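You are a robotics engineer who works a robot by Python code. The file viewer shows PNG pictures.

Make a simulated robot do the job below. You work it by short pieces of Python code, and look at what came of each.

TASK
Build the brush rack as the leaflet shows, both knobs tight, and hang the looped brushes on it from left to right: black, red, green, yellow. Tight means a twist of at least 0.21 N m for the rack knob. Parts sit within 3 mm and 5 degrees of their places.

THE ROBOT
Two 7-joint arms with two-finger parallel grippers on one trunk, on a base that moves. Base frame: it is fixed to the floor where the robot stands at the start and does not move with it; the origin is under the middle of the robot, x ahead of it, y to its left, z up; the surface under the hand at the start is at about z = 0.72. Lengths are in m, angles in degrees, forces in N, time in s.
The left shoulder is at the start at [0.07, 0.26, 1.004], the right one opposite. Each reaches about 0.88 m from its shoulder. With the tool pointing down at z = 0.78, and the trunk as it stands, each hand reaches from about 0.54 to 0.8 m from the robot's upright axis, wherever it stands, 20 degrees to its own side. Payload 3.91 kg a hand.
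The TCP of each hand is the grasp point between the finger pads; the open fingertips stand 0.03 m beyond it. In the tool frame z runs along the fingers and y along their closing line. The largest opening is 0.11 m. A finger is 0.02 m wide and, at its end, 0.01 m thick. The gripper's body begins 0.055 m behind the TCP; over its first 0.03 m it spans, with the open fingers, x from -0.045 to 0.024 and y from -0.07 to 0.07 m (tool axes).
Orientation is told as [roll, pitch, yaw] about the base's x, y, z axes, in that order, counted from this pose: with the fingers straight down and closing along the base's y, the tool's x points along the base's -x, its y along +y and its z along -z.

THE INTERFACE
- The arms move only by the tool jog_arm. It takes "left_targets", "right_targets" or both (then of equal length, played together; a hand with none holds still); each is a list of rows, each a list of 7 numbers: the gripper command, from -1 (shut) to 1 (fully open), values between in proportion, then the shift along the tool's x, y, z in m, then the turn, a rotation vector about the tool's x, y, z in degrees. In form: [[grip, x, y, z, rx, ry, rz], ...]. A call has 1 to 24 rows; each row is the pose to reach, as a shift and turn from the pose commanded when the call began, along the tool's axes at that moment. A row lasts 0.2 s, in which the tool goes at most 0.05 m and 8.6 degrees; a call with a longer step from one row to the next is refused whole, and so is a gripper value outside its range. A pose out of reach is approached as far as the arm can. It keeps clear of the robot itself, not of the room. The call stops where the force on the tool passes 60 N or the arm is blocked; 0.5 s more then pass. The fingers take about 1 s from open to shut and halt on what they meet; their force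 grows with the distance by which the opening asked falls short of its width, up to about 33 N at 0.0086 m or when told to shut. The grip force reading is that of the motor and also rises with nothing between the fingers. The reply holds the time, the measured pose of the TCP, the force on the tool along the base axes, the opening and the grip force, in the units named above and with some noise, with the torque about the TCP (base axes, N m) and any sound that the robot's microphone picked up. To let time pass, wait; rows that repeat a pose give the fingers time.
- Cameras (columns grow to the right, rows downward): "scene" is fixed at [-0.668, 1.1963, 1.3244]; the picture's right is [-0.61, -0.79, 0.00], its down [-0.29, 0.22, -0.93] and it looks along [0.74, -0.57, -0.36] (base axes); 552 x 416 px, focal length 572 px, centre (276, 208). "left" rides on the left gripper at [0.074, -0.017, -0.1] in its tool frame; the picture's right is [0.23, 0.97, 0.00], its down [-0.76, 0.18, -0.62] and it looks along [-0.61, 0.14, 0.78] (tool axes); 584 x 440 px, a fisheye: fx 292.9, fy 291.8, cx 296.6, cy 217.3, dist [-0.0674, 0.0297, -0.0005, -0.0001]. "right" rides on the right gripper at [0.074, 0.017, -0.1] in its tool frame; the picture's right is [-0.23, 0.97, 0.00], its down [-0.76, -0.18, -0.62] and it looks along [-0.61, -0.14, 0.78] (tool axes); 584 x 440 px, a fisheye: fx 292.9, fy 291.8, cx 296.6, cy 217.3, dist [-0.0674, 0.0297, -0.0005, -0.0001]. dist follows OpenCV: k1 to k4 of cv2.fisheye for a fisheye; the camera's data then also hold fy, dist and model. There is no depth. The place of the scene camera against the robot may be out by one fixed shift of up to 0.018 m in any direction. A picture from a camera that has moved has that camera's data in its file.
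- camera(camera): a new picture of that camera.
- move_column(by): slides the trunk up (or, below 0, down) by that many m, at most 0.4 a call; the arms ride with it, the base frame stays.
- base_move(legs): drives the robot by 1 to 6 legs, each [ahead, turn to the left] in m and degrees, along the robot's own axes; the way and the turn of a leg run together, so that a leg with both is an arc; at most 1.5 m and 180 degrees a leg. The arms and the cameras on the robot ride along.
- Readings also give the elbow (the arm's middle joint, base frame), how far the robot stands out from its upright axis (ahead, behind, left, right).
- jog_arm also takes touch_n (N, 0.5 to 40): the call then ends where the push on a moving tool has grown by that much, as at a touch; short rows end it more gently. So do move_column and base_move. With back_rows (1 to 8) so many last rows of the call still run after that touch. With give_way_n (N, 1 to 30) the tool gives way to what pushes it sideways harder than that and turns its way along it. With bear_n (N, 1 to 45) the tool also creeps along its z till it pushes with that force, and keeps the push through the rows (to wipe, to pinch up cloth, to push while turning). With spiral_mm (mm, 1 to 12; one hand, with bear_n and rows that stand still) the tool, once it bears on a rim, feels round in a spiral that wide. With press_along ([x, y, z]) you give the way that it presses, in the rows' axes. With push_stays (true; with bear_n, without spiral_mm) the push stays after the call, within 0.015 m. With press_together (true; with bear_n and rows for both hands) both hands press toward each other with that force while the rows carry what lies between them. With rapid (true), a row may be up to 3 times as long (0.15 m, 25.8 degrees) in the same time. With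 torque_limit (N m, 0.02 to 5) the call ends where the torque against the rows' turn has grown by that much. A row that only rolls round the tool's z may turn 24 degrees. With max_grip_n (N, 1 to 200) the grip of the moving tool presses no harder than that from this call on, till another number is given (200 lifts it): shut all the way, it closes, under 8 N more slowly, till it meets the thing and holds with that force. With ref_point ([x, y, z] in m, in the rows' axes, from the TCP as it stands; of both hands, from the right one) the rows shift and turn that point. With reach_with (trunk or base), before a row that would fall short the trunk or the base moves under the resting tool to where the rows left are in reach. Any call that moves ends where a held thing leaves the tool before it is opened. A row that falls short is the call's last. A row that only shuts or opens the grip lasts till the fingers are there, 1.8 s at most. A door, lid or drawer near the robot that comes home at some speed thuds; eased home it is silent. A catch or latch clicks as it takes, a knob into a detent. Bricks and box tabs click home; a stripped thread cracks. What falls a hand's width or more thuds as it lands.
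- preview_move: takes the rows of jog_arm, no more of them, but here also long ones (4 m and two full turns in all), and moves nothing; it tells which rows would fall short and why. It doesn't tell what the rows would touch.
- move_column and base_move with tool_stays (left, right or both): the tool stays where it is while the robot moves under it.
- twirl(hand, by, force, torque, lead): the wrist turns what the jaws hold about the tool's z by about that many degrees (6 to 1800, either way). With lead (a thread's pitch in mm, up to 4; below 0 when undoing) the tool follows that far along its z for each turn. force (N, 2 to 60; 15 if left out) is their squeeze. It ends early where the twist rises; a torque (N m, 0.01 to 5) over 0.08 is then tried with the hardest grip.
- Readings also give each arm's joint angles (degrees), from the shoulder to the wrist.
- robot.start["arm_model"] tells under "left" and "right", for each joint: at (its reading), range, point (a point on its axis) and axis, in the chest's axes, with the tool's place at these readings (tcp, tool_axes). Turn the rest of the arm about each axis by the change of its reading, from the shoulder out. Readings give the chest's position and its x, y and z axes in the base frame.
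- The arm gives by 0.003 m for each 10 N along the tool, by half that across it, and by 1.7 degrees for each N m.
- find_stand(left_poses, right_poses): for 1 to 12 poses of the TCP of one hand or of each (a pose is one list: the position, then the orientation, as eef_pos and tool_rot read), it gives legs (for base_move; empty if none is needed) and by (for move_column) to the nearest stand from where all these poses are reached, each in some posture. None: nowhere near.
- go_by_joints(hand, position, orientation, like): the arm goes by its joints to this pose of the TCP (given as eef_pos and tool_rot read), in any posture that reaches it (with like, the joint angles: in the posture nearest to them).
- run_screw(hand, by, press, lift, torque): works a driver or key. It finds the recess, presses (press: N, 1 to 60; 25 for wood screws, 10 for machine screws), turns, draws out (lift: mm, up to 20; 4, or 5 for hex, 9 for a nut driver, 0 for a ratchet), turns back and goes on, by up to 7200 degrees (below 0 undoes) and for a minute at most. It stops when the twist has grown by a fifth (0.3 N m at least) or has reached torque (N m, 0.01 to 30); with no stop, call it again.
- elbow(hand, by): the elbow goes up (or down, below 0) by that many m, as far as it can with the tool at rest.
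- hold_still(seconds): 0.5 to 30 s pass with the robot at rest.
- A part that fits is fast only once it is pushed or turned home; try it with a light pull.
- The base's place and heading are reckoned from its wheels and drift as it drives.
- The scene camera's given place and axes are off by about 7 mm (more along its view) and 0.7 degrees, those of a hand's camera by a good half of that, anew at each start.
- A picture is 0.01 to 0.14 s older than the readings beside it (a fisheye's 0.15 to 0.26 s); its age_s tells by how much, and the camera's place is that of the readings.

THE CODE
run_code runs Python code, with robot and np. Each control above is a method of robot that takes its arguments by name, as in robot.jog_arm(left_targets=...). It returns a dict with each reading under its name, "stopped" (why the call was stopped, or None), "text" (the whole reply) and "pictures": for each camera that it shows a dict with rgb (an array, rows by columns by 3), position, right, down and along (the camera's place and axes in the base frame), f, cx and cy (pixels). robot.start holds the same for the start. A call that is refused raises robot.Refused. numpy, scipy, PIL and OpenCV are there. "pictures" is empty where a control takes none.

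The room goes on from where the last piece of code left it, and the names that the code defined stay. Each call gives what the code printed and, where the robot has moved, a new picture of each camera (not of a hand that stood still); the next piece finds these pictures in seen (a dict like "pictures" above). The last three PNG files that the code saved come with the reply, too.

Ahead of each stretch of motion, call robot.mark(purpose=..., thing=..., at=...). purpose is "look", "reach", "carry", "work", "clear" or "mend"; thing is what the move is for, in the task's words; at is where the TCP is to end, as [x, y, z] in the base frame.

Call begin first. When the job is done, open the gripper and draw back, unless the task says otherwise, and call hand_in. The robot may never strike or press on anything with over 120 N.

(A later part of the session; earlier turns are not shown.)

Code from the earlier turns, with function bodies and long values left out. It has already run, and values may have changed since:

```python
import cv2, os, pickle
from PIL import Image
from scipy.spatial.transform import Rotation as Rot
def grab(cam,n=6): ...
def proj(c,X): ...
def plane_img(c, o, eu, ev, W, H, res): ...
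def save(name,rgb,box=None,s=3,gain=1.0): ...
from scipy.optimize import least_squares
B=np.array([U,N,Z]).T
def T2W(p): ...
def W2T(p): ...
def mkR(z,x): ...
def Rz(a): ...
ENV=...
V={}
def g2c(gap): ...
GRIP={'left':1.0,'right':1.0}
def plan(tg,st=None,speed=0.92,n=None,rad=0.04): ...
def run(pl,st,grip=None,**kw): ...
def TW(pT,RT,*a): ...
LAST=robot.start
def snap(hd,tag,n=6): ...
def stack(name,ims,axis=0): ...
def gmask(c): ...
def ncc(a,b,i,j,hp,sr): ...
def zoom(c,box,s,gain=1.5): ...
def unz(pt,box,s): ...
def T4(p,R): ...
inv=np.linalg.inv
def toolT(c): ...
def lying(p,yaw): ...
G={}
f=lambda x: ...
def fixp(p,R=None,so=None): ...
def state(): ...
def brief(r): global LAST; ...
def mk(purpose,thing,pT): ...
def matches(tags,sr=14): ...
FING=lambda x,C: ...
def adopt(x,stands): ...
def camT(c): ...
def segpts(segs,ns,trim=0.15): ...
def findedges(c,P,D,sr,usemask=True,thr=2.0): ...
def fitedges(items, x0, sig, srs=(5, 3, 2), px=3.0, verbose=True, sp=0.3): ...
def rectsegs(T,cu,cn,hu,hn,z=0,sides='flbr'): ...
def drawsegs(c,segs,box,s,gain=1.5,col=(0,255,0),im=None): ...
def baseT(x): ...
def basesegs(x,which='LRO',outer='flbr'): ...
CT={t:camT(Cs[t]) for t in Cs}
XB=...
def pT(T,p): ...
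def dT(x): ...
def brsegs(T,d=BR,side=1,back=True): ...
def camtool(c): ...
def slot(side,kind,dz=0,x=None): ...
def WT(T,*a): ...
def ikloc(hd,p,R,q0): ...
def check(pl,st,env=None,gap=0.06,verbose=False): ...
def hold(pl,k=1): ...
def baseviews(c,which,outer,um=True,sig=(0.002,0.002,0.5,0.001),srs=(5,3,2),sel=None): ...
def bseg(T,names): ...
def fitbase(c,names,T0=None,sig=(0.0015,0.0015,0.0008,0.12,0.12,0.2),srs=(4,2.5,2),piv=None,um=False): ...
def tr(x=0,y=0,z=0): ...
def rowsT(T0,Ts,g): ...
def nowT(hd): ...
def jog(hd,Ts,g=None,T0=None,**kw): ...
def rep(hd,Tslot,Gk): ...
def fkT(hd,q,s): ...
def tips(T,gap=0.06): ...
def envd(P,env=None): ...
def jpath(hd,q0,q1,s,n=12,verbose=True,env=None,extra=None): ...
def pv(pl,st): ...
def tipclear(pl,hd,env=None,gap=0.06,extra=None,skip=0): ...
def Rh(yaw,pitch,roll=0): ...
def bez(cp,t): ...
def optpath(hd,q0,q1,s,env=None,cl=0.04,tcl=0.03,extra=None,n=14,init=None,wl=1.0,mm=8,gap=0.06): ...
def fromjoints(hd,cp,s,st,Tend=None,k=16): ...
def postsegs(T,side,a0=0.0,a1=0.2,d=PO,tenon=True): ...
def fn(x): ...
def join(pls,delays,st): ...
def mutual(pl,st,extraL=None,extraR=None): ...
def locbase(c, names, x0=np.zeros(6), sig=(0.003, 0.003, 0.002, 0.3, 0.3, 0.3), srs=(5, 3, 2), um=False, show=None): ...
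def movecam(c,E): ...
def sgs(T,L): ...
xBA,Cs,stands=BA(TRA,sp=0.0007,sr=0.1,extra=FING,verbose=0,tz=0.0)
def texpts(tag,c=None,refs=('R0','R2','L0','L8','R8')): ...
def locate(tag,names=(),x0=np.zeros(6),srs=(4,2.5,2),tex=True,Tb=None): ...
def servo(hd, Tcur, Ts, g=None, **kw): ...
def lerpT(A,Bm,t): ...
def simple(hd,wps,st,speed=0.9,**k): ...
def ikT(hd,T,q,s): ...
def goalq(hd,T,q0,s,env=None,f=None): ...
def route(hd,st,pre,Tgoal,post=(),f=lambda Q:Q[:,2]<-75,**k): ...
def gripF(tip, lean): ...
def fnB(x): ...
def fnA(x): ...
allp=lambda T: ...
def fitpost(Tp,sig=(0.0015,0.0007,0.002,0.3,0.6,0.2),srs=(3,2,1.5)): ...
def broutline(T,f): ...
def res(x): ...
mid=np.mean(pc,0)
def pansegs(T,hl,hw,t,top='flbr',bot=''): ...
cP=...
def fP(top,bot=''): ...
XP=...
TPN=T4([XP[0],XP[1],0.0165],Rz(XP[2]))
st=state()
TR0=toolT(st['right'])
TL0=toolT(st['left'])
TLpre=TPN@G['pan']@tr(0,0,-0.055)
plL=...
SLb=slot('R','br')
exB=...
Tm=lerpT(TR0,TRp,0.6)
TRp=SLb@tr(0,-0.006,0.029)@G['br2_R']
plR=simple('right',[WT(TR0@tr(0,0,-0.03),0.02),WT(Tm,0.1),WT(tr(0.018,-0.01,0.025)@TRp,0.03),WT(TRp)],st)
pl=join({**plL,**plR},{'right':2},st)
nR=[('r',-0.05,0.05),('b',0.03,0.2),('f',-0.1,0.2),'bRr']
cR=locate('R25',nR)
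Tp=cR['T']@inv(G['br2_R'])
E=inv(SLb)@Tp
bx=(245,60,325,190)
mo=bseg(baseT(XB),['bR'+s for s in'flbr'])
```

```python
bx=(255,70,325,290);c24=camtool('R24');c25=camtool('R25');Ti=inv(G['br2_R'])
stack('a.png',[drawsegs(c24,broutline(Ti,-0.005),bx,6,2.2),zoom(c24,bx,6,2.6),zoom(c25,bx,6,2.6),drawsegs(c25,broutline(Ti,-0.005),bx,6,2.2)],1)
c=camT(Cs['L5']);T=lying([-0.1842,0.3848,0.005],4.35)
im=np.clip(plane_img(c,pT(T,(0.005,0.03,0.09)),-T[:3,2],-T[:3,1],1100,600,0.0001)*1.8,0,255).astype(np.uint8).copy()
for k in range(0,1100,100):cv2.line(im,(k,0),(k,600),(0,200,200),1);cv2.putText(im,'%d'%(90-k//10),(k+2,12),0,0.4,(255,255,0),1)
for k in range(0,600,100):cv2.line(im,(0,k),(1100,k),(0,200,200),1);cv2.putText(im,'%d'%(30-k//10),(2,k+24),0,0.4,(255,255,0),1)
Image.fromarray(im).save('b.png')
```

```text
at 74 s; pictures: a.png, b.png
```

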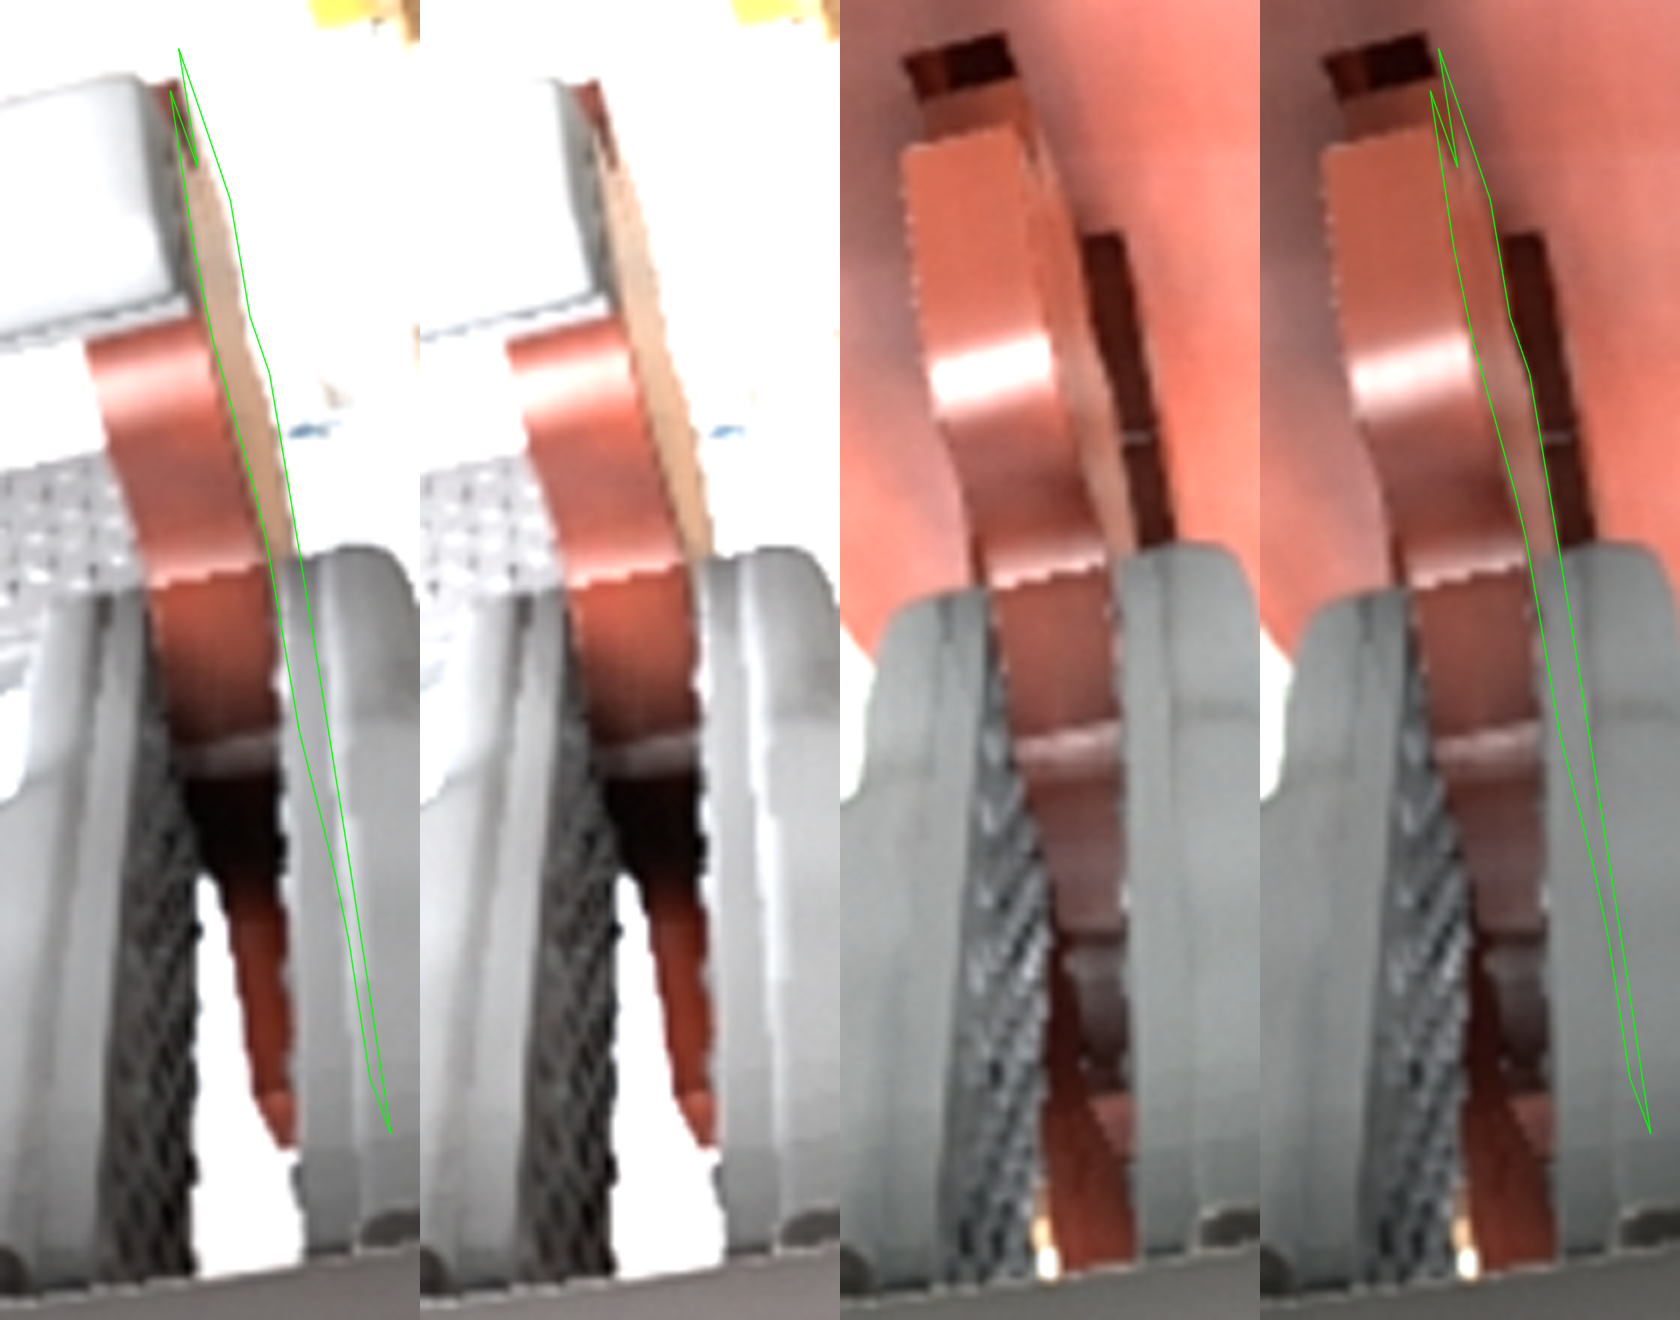

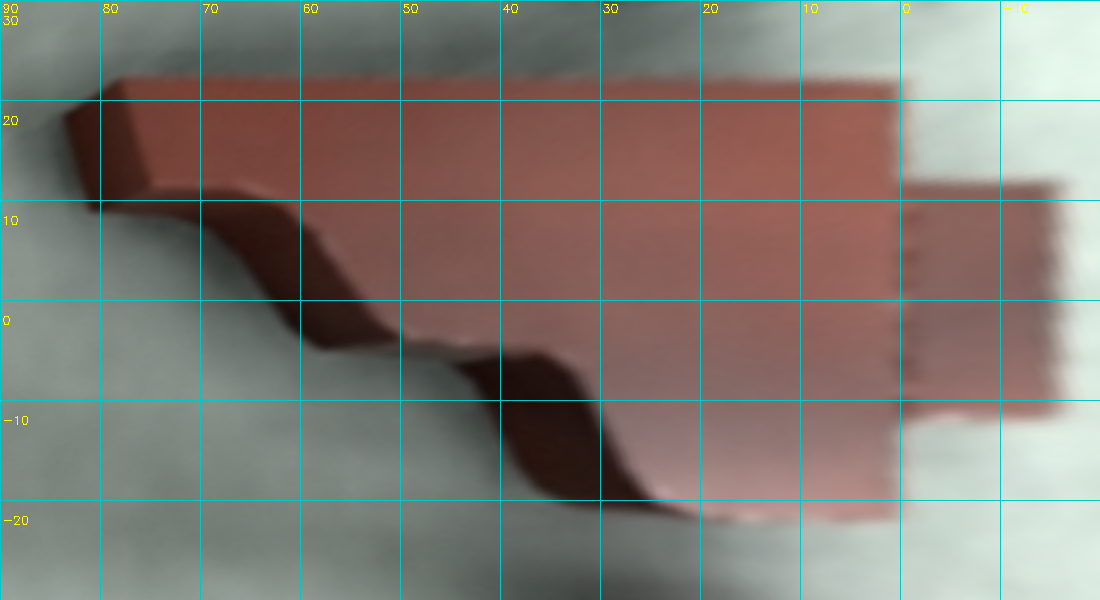

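```python
feat=[((0.0047,-0.0117,-0.016),(77,104)),((-0.0047,-0.0117,-0.016),(175,78)),((0.005,-0.022,0),(62,152)),((-0.005,-0.022,0),(172,126)),((0.005,-0.0053,0.036),(150,590)),((-0.005,-0.0053,0.036),(265,566)),((0.005,-0.0036,0.051),(173,741)),((0.005,0.0113,0.075),(245,1098)),((0.005,0.022,0.078),(276,1148))]
for prior in(0.0007,0.003):
    def res(x):
        Gk=dT(x)@G['br2_R'];T=inv(Gk);r=np.concatenate([(proj(c25,pT(T,p))-unz(uv,bx,6))/0.6 for p,uv in feat])
        return np.r_[r,(pT(Gk,(0,0,0.0265))[1:]-mid[1:])/prior,pT(Gk,(0,0,0.0265))[0]/0.0003,x[3]/1.0,x[4:]/0.2]
    so=least_squares(res,np.zeros(6),x_scale=[1e-3]*3+[1]*3);Gk=dT(so.x)@G['br2_R'];E=inv(SLb)@cR['T']@inv(Gk)
    print(so.x,so.fun.round(1),'\n  in slot',E[:3,3]*1e3,Rot.from_matrix(E[:3,:3]).as_rotvec(degrees=True),'tip',pT(E,(0,0,-0.016))*1e3)
    if prior==0.0007:Gbest=Gk
```

```text
[-0.0006 -0.0043  0.0005 -1.8796  0.2664 -0.0544] [ 1.7 -0.2  1.   0.4 -0.8 -1.9  0.2 -2.5 -1.  -1.2  0.3 -1.8 -0.6  4.8  0.6 -0.8  0.1  1.7 -4.4  0.3 -1.5 -1.9  1.3 -0.3] 
  in slot [-2.0527 -3.894  28.0015] [ 1.9059 -0.3136  0.0383] tip [-1.9654 -3.3619 12.0106]
[-0.0008 -0.0051  0.001  -1.2597  0.2165 -0.0347] [ 1.7  0.1  0.9  0.8 -0.5 -1.   0.3 -1.6 -0.8 -0.9  0.3 -1.3 -0.3  5.   0.7 -2.   0.   0.1 -1.4  0.3 -2.1 -1.3  1.1 -0.2] 
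  in slot [-1.9196 -3.1116 27.4245] [ 1.2859 -0.2636  0.0183] tip [-1.846  -2.7525 11.4287]
at 74 s; pictures: none, as the robot has not moved
```

```python
G['br2_R']=dT([-0.0007,-0.0046,0.0007,-1.5,0.2,0])@G['br2_R']
Tt=SLb@tr(0,0.0002,0.0195)@G['br2_R']
r=servo('right',cR['T'],[lerpT(cR['T'],Tt,0.7),Tt,Tt,Tt])
snap('right','R26');cR=locate('R26',nR)
Tp=cR['T']@inv(G['br2_R']);E=inv(SLb)@Tp;print(E[:3,3]*1e3,Rot.from_matrix(E[:3,:3]).as_rotvec(degrees=True))
bx=(250,60,310,130)
ten=sgs(Tp,[((0.0047,-0.0117,-0.016),(-0.0047,-0.0117,-0.016)),((0.005,-0.022,0),(-0.005,-0.022,0))])
stack('a.png',[drawsegs(cR,ten+mo,bx,13,2.0),zoom(cR,bx,13,2.6)],1)
```

```text
t=74.5 stopped=None
  L T[-0.3749  0.0313  0.0929] gap 0.0919 gf 0.1 F[-0.4 -0.7  0.2] M[ 0.01 -0.03 -0.03] q[  98.   28. -126.   59.  -65.   22.   13.]
  R T[0.173  0.0014 0.1161] gap 0.0092 gf 32.6 F[ 1.  -0.  -0.2] M[0.03 0.02 0.03] q[ 81.  30. -82.  71. -70.  16.  42.] 
  chest z 1.124 []
R26 {'leaf': 121} tex only [-4.53  1.28  3.9  -0.1  -0.11 -0.33] all [-3.82  2.26  3.82 -0.16 -0.04 -0.09] res tex 0.25 edge 0.15
[-0.0541 -0.067  19.9949] [ 0.2096 -0.0112  0.0136]
at 75 s; pictures: scene, right, a.png
```

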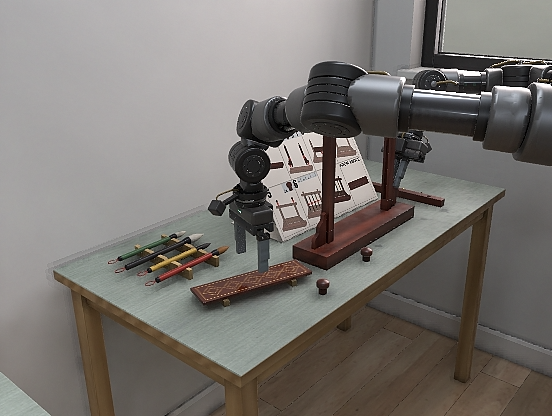

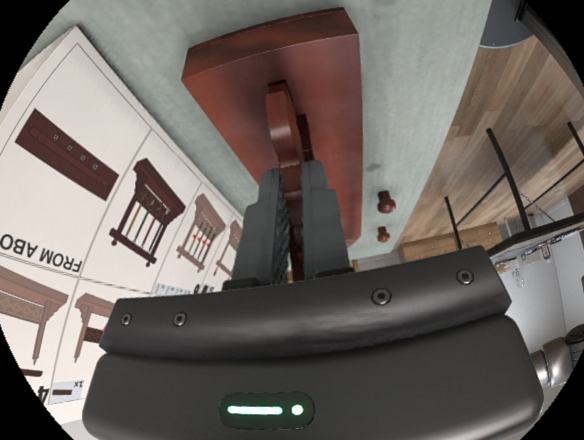

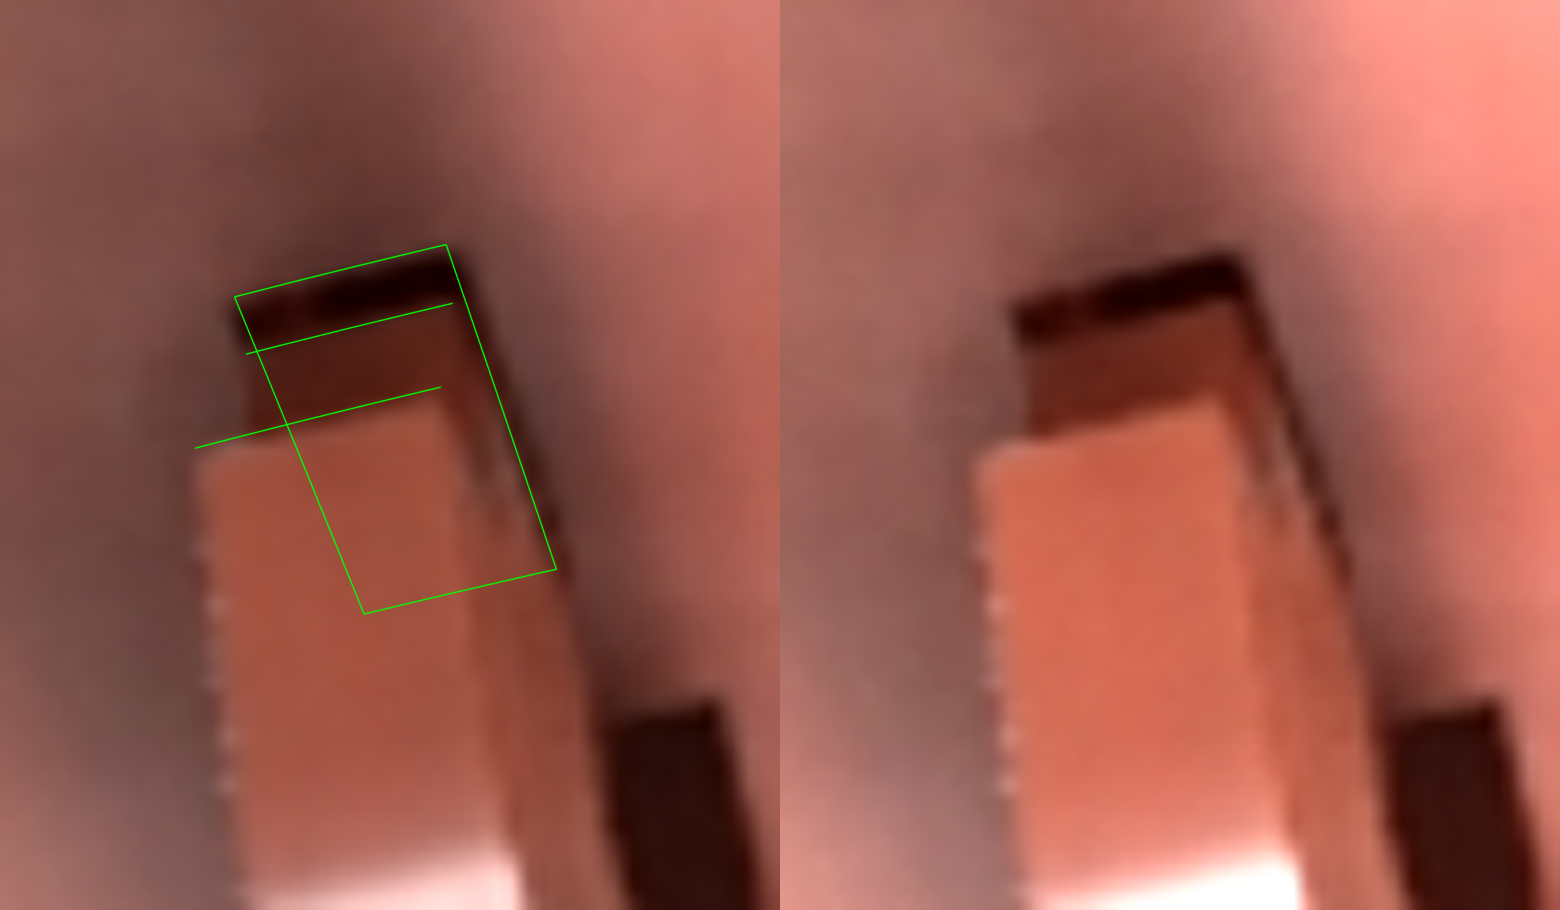

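```python
mk('work','right bracket into its mortise',(SLb@G['br2_R'])[:3,3])
p0=W2T(fixp(LAST['right_eef_pos']))
r=servo('right',cR['T'],[SLb@tr(-0.0002,0.0004,a*1e-3)@G['br2_R'] for a in(19,17.5,16,14.5,13,11,8.5,6,3.5,2,0.5,-1,-2.5,-4,-5.5)],touch_n=6)
print('moved',(W2T(fixp(r['right_eef_pos']))-p0)*1e3)
snap('right','R27');cR=locate('R27',nR[:3])
Tp=cR['T']@inv(G['br2_R']);E=inv(SLb)@Tp;print(E[:3,3]*1e3,Rot.from_matrix(E[:3,:3]).as_rotvec(degrees=True))
ten=sgs(SLb,[((0.005,-0.022,0),(-0.005,-0.022,0))])
stack('a.png',[drawsegs(cR,ten,(240,60,330,180),8,2.0),zoom(cR,(240,60,330,180),8,2.6)],1)
```

```text
t=77.9 stopped=stopped in row 14 (right hand): the force on the tool changed by as much as was asked; the commanded pose now lies on the row's line, as far along as the tool got
  L T[-0.3749  0.0311  0.0928] gap 0.0919 gf 0.0 F[-0.  -0.1  0.2] M[-0.02 -0.01 -0.01] q[  98.   28. -126.   59.  -65.   22.   13.]
  R T[0.1716 0.0013 0.0978] gap 0.0092 gf 33.3 F[-0.5  0.1  1. ] M[0.03 0.12 0.02] q[ 79.  30. -82.  70. -68.  15.  40.] 
  chest z 1.123 []
moved [ -1.454  -0.077 -18.3  ]
R27 {'leaf': 92} tex only [-3.96 -0.5   2.38  0.11 -0.17 -0.26] all [-3.71  1.14  2.36 -0.01 -0.13  0.  ] res tex 0.33 edge 0.10
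[-0.0996  1.0858  0.6798] [ 0.3918 -0.1023  0.074 ]
at 78 s; pictures: scene, right, a.png
```

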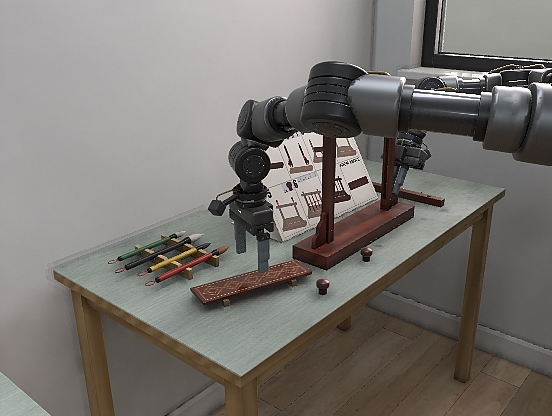

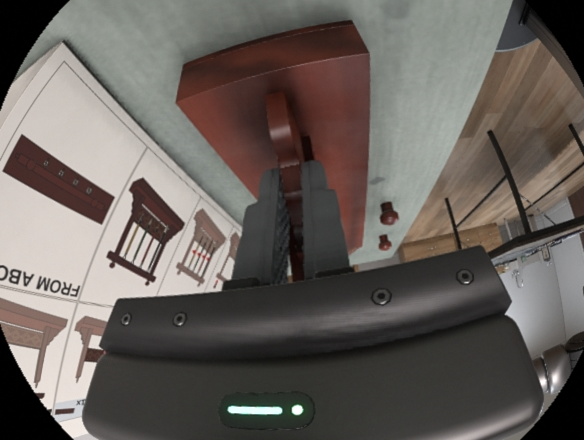

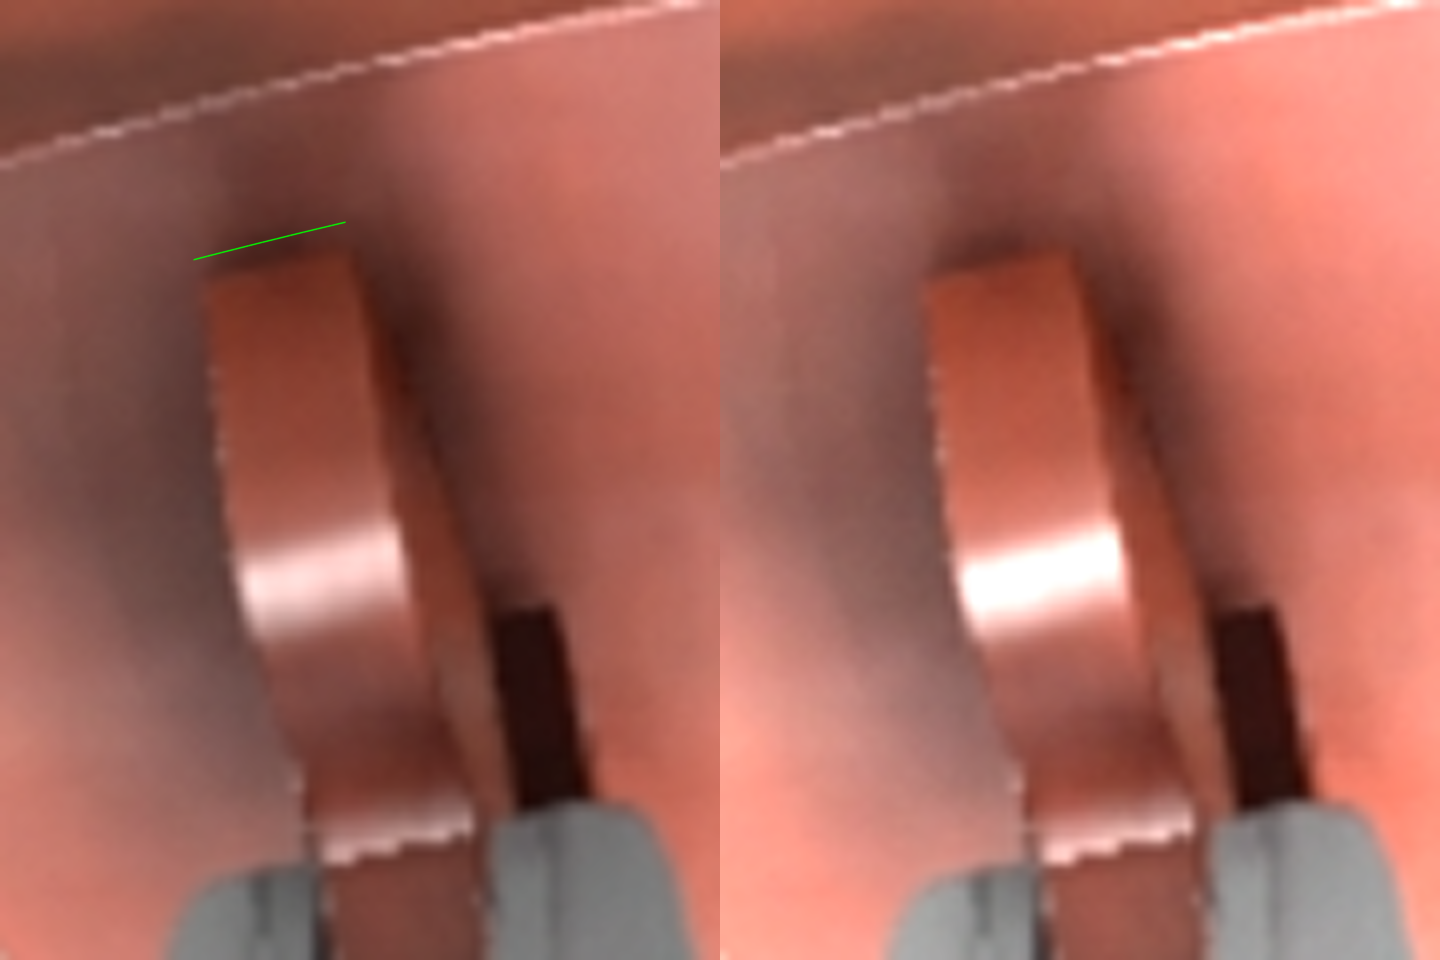

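```python
ENV['brR']=(pT(baseT(XB),(0.17,0,0.04)),(0.022,0.005,0.04),Rz(XB[2]))
TPtop=T4([XP[0],XP[1],XP[3]],Rz(XP[2]))
def panimg(c,T,res=0.0002):return np.clip(plane_img(c,pT(T,(-0.14,0.045,0)),T[:3,0],-T[:3,1],int(0.28/res),int(0.09/res),res)*1.5,0,255).astype(np.uint8).copy()
cL=locate('L25')
ims=[panimg(c,TPtop) for c in(cP['L9'],CT['L8'],cL)]
for im in ims:
    for k in range(-3,4):
        i=int(round((0.14+k*0.047)/0.0002));cv2.line(im,(i,0),(i,450),(0,255,255),1)
    for yy in(-0.035,0,0.035):j=int(round((0.045-yy)/0.0002));cv2.line(im,(0,j),(1400,j),(0,255,255),1)
    for xx in(-0.1275,0.1275):i=int(round((0.14+xx)/0.0002));cv2.line(im,(i,0),(i,450),(0,255,0),1)
stack('a.png',ims)
```

```text
L25 {'table': 99} tex only [ 0.82 -0.55  0.69  0.03 -0.05  0.03] all [ 0.82 -0.55  0.69  0.03 -0.05  0.03] res tex 0.10 edge -1.00
at 78 s; pictures: a.png
```

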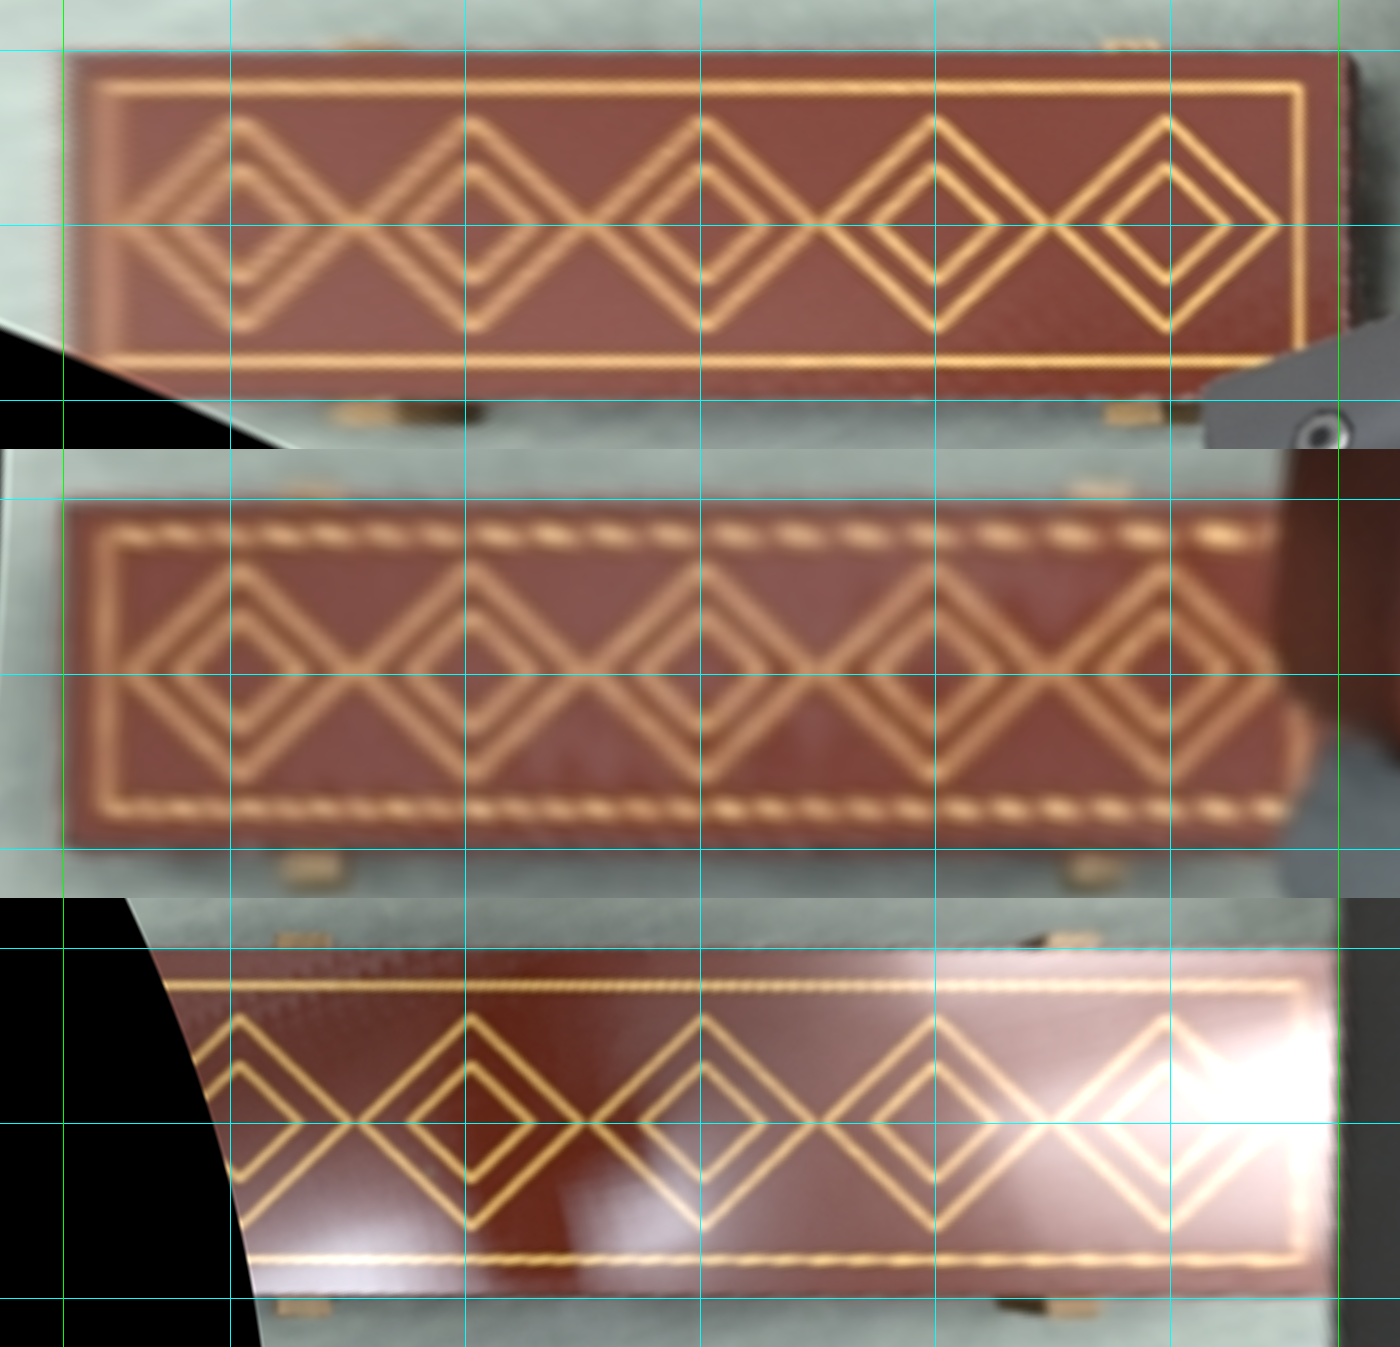

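```python
TPtop=T4([XP[0],XP[1],XP[3]],Rz(XP[2]))@tr(0.0007,0.0001,0);PANREF=(cL,TPtop.copy());PHL,PHW,PT=0.1284,0.035,0.007
TPN=TPtop@tr(0,0,-PT/2)
st=state();TR0=toolT(st['right']);st['left']['p']=T2W(cL['T'][:3,3]);st['left']['R']=B@cL['T'][:3,:3]
TLg=TPN@G['pan']
TRw=T4([0.225,-0.075,0.16],Rz(-14)@TR0[:3,:3])
plR=simple('right',[WT(TR0@tr(0,0,-0.055),0.02),WT(TRw)],st,speed=0.7)
plL,_=plan({'left':[WT(TLg@tr(0,0,-0.03),0.01),WT(TLg)]},st,n=len(plR['right'][0]))
pl=join({**plL,**plR},{},st)
if pv(pl,st):
    mk('clear','right bracket',TRw[:3,3])
    r=robot.jog_arm(right_targets=[[g2c(0.03),0,0,0,0,0,0]]);brief(r);GRIP['right']=g2c(0.03)
    mk('reach','panel',TLg[:3,3])
    p2=hold(pl);n=len(p2['right'][0]);g=np.full(n,g2c(0.03));g[3:]=g2c(0.085)
    r=run(p2,st,grip={'right':g,'left':[GRIP['left']]*(n-1)+[-1]})
    snap('left','L28');snap('right','R28')
```

```text
right rows 5 min margin 12 max step 13 clear 0.031 postR/19 row 0 bad [] end q [ 77.  47. -72. 103. -71.   5.  69.]
preview: every row is in reach
t=78.4 stopped=None
  L T[-0.3748  0.0312  0.0931] gap 0.0919 gf 0.0 F[-0.4 -0.3  0.6] M[-0.02  0.01  0.  ] q[  98.   28. -126.   59.  -65.   22.   13.]
  R T[0.1742 0.0007 0.0967] gap 0.0306 gf 0.1 F[-0.9  0.   0.2] M[-0.06 -0.02  0.01] q[ 79.  29. -83.  70. -69.  15.  40.] 
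  chest z 1.124 []
t=80.9 stopped=None
  L T[-0.3712  0.0304  0.0383] gap 0.0692 gf 32.6 F[0.  1.  0.3] M[ 0.02 -0.05  0.02] q[  91.   26. -126.   54.  -61.   21.   13.]
  R T[ 0.2247 -0.0735  0.1609] gap 0.0843 gf 0.0 F[-0.9 -0.6 -0.1] M[ 0.01 -0.04 -0.02] q[ 80.  48. -76. 103. -68.   6.  69.] 
  chest z 1.127 []
at 81 s; pictures: scene, right, left
```

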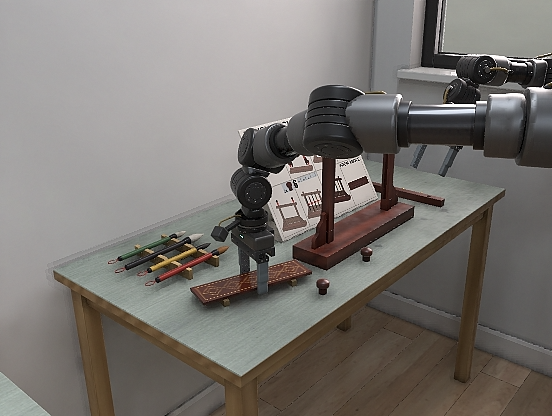

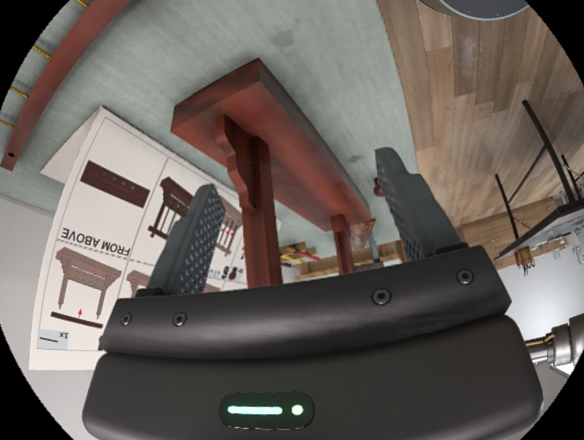

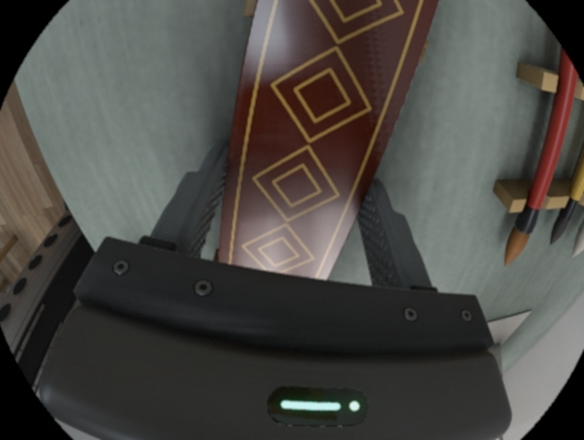

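```python
TA0=lying([0.3362,-0.1137,0.011],-0.28)
for t in('L12','L9'):
    c=cP[t];
c=cP['L12'];im1=np.clip(plane_img(c,pT(TA0,(0,0.03,0.30)),-TA0[:3,2],-TA0[:3,1],1000,500,0.00012)*1.6,0,255).astype(np.uint8).copy()
c=camT('L13');im2=np.clip(plane_img(c,pT(TA0,(0,0.03,0.30)),-TA0[:3,2],-TA0[:3,1],1000,500,0.00012)*1.6,0,255).astype(np.uint8).copy()
for im in(im1,im2):
    for a in range(190,300,10):i=int((0.30-a*1e-3)/0.00012);cv2.line(im,(i,0),(i,500),(0,200,200),1);cv2.putText(im,str(a),(i+2,12),0,0.4,(255,255,0),1)
stack('a.png',[im1,im2])
S2i=grab('scene',8);save('b.png',S2i['rgb'],(280,120,440,290),7,1.5)
def panpose(c,T0,sig=(0.003,0.003,0.003,1,2,1)):
    # T0: guess of the panel's top-face frame, in c's frame
    cr,Tr=PANREF;res=0.0004;W,H=int(0.26/res),int(0.07/res);T=T0.copy()
    def gi(c,T,msk):
        o=pT(T,(-0.13,0.035,0));i,j=np.meshgrid(np.arange(W),np.arange(H));X=o+i[...,None]*res*T[:3,0]-j[...,None]*res*T[:3,1];uv=proj(c,X).astype(np.float32)
        im=cv2.remap(c['rgb'].astype(np.float32),uv[...,0],uv[...,1],cv2.INTER_CUBIC);g=np.log(im[...,1].clip(3,255));m=cv2.remap(msk,uv[...,0],uv[...,1],cv2.INTER_NEAREST)
        return (cv2.GaussianBlur(g,(0,0),1.2)-cv2.GaussianBlur(g,(0,0),6)).astype(np.float32),cv2.erode(m,np.ones((37,37)),borderValue=1)
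    a,ma=gi(cr,Tr,gmask(V[cr['tag']]));x=np.zeros(6)
    for it in range(2):
        T=T0@dT(x);b,mb=gi(c,T,gmask(V[c['tag']]));Pp=[];uv=[]
        for j in range(30,H-29,14):
            for i in range(40,W-40,14):
                if ma[j,i] and mb[j,i]:
                    m=ncc(a,b,i,j,17,11)
                    if m and m[2]>0.8:Pp.append([-0.13+i*res,0.035-j*res,0]);uv.append(proj(c,pT(T,(-0.13+m[0]*res,0.035-m[1]*res,0))))
        Pp=np.array(Pp);uv=np.array(uv)
        f=lambda x:(proj(c,Pp@(T0@dT(x))[:3,:3].T+(T0@dT(x))[:3,3])-uv).ravel()
        x=least_squares(lambda x:np.r_[f(x)/0.6,x/np.array(sig)],x,x_scale=sig,loss='soft_l1').x
    print('panel',len(Pp),x.round(5),'res %.2f'%np.median(np.abs(f(x))));return T0@dT(x)
Ti=panpose(camtool('L28'),inv(G['pan'])@tr(0,0,PT/2));print(inv(Ti@tr(0,0,-PT/2)))
```

```text
panel 168 [-0.0004 -0.0001 -0.0005  0.0522  0.0754 -0.1381] res 0.13
[[-1.     -0.0024  0.0013  0.0003]
 [-0.0024  1.     -0.0009  0.0001]
 [-0.0013 -0.0009 -1.      0.0205]
 [ 0.      0.      0.      1.    ]]
at 81 s; pictures: a.png, b.png
```

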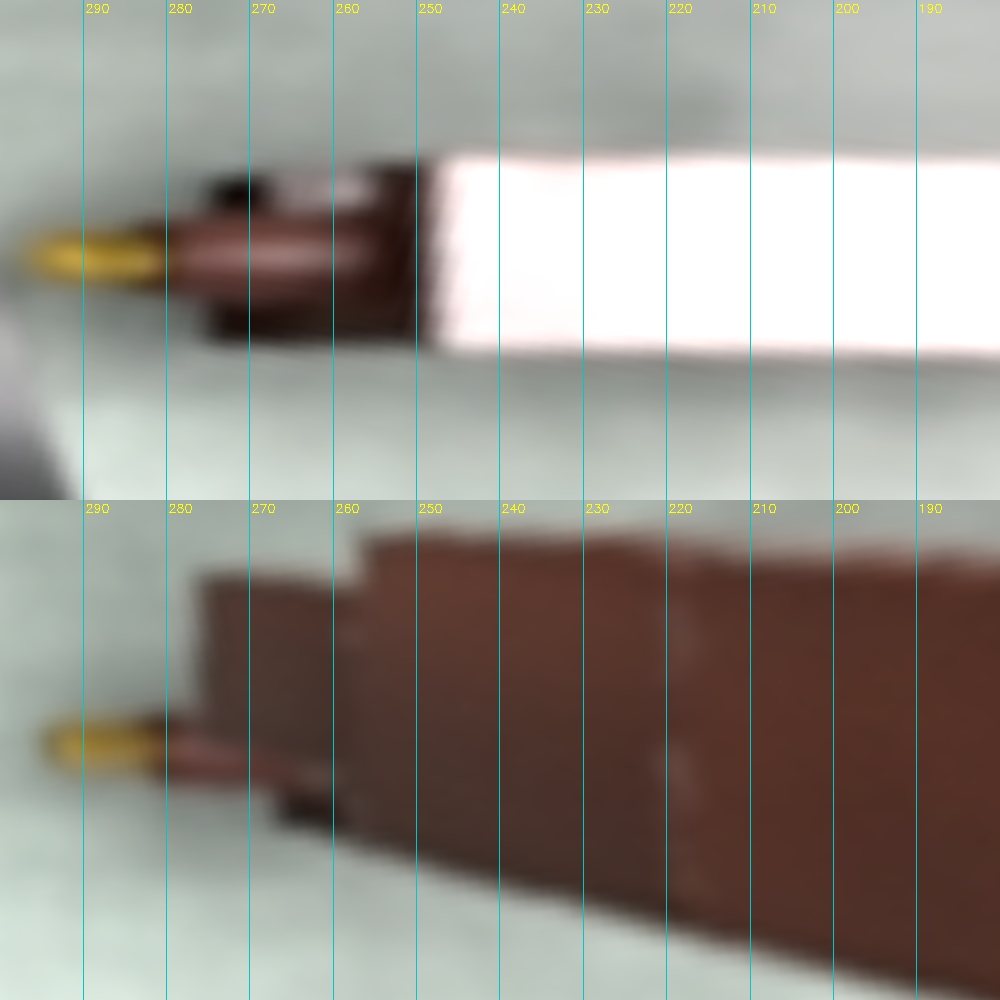

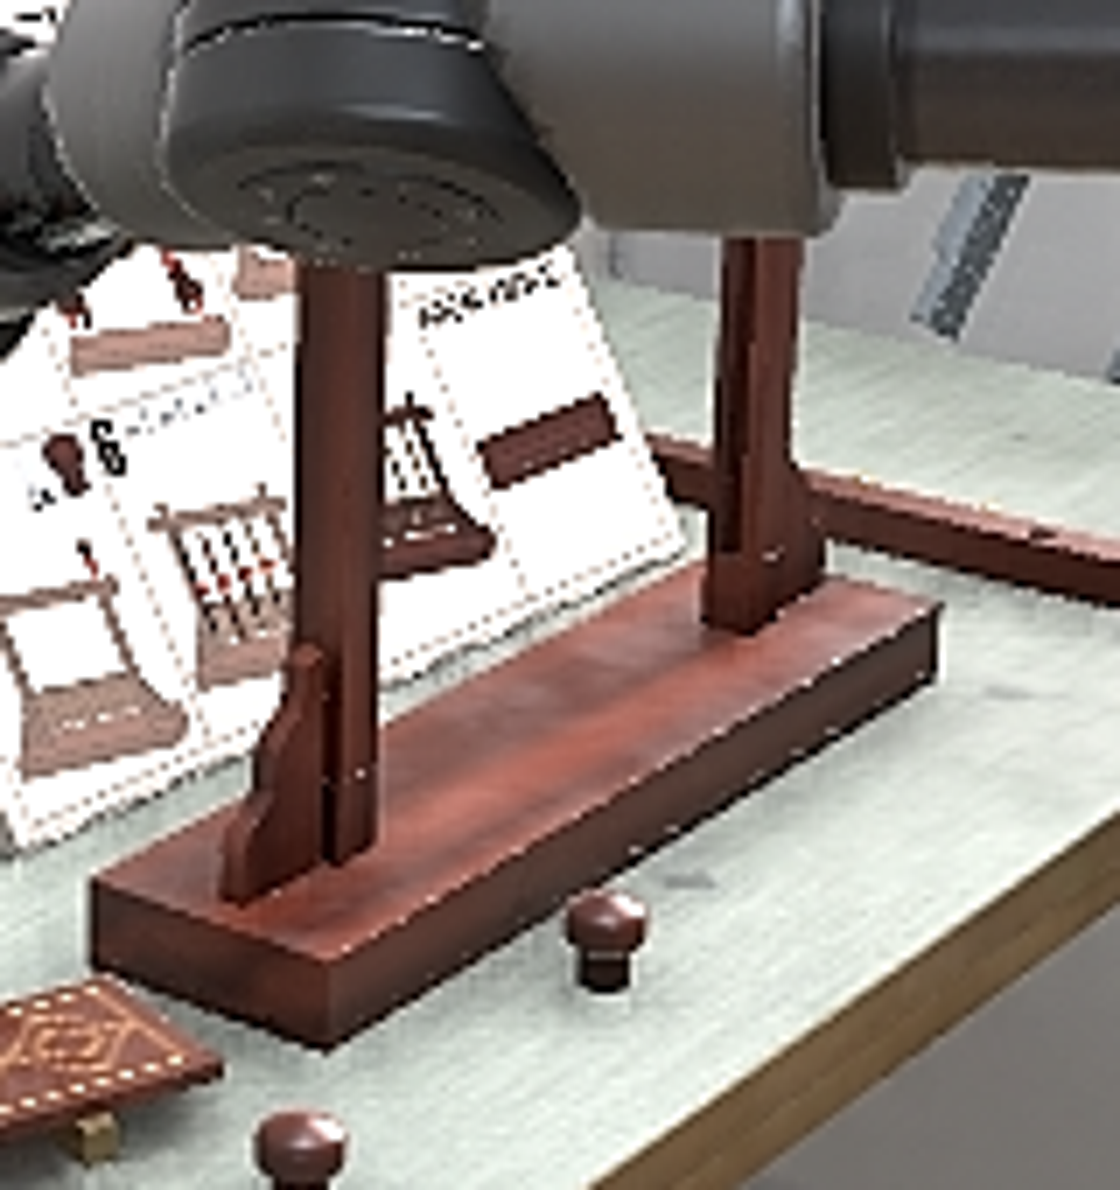

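```python
for k,sd_ in(('postL','L'),('postR','R')):ENV[k]=(pT(slot(sd_,'post'),(0,0,0.147)),(0.011,0.011,0.147),Rz(XB[2]))
mk('carry','panel into the posts',[-0.003,-0.02,0.0985])
r=robot.move_column(by=0.24);brief(r)
snap('left','L29');snap('right','R29')
Ti=panpose(camtool('L29'),Ti);G['pan']=inv(Ti@tr(0,0,-PT/2));print(G['pan'])
ENV.pop('panel',None)
def panslot(zb,dn=0):return baseT(XB)@T4([0,dn,zb+PHW],np.array([[1,0,0],[0,0,1],[0,-1,0]],float).T)   # zb: lower edge above the base
st=state();TL0=toolT(st['left']);TLp=panslot(0.27,-0.028)@G['pan']
exPan=[np.r_[pT(inv(G['pan']),(a,b,0)),0.004] for a in np.linspace(-PHL,PHL,14) for b in(-PHW,0,PHW)]
for mid,t in(([-0.25,-0.10,0.32],0.45),([-0.23,-0.09,0.32],0.3),([-0.25,-0.09,0.32],0.6)):
    Tm=lerpT(TL0,TLp,t);Tm[:3,3]=mid
    plL=simple('left',[WT(Tm,0.1),WT(tr(-0.03,-0.025,0)@TLp,0.04),WT(TLp)],st,speed=0.8);tipclear(plL,'left',gap=0.07,extra=[e[:3] for e in exPan]);mutual(plL,st,exPan);pv(plL,st)
```

```text
t=84.7 stopped=None
  L T[-0.3704  0.0302  0.2772] gap 0.0692 gf 33.2 F[ 0.5  0.4 -0.8] M[0.01 0.02 0.01] q[  92.   26. -127.   55.  -60.   21.   14.]
  R T[ 0.2255 -0.0733  0.3992] gap 0.0843 gf 0.0 F[0.3 0.2 0. ] M[ 0.   -0.04  0.01] q[ 81.  48. -77. 103. -68.   7.  70.] 
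  chest z 1.363 []
panel 173 [-0.      0.      0.      0.7275 -0.1221  0.0083] res 0.14
[[-1.     -0.0023 -0.0008  0.0004]
 [-0.0023  0.9999 -0.0136  0.0003]
 [ 0.0008 -0.0136 -0.9999  0.0205]
 [ 0.      0.      0.      1.    ]]
left rows 16 min margin 0 max step 24 clear 0.104 postL/28 row 9 bad [] end q [  70.    1. -112.   94.  -60. -111.   82.]
  tips 0.017 postR row 15
  hand to hand [0.448 0.428 0.403 0.378 0.353 0.329 0.303 0.276 0.248 0.219 0.191 0.163 0.135 0.107 0.088 0.079]
preview: every row is in reach
left rows 17 min margin 0 max step 32 clear 0.087 postL/23 row 4 bad [10, 11, 12, 13, 14, 15, 16] end q [ 103.  -23. -147.  107.  -84.  -61.  172.]
  tips 0.017 postR row 16
  hand to hand [0.445 0.417 0.384 0.351 0.318 0.289 0.264 0.242 0.222 0.202 0.183 0.143 0.13  0.12  0.113 0.103 0.099]
preview: left hand would fall short: row 11, 12, 13, 14, 15, 16, 17 (row 11: joint 3, 5 at its end (1 is at the shoulder); short by 0.01 m and 4.0 degrees; another posture of the arm reaches the last pose; with reach_with the robot looks for a place from which the rows are in reach)
left rows 16 min margin 0 max step 87 clear 0.094 chest/2 row 15 bad [] end q [ 26.   0. -76.  91.  76. -27. -90.]
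  tips 0.017 postR row 15
  hand to hand [0.45  0.435 0.416 0.397 0.378 0.36  0.34  0.317 0.289 0.256 0.219 0.181 0.143 0.108 0.089 0.079]
preview: every row is in reach
at 85 s; pictures: scene, right, left
```

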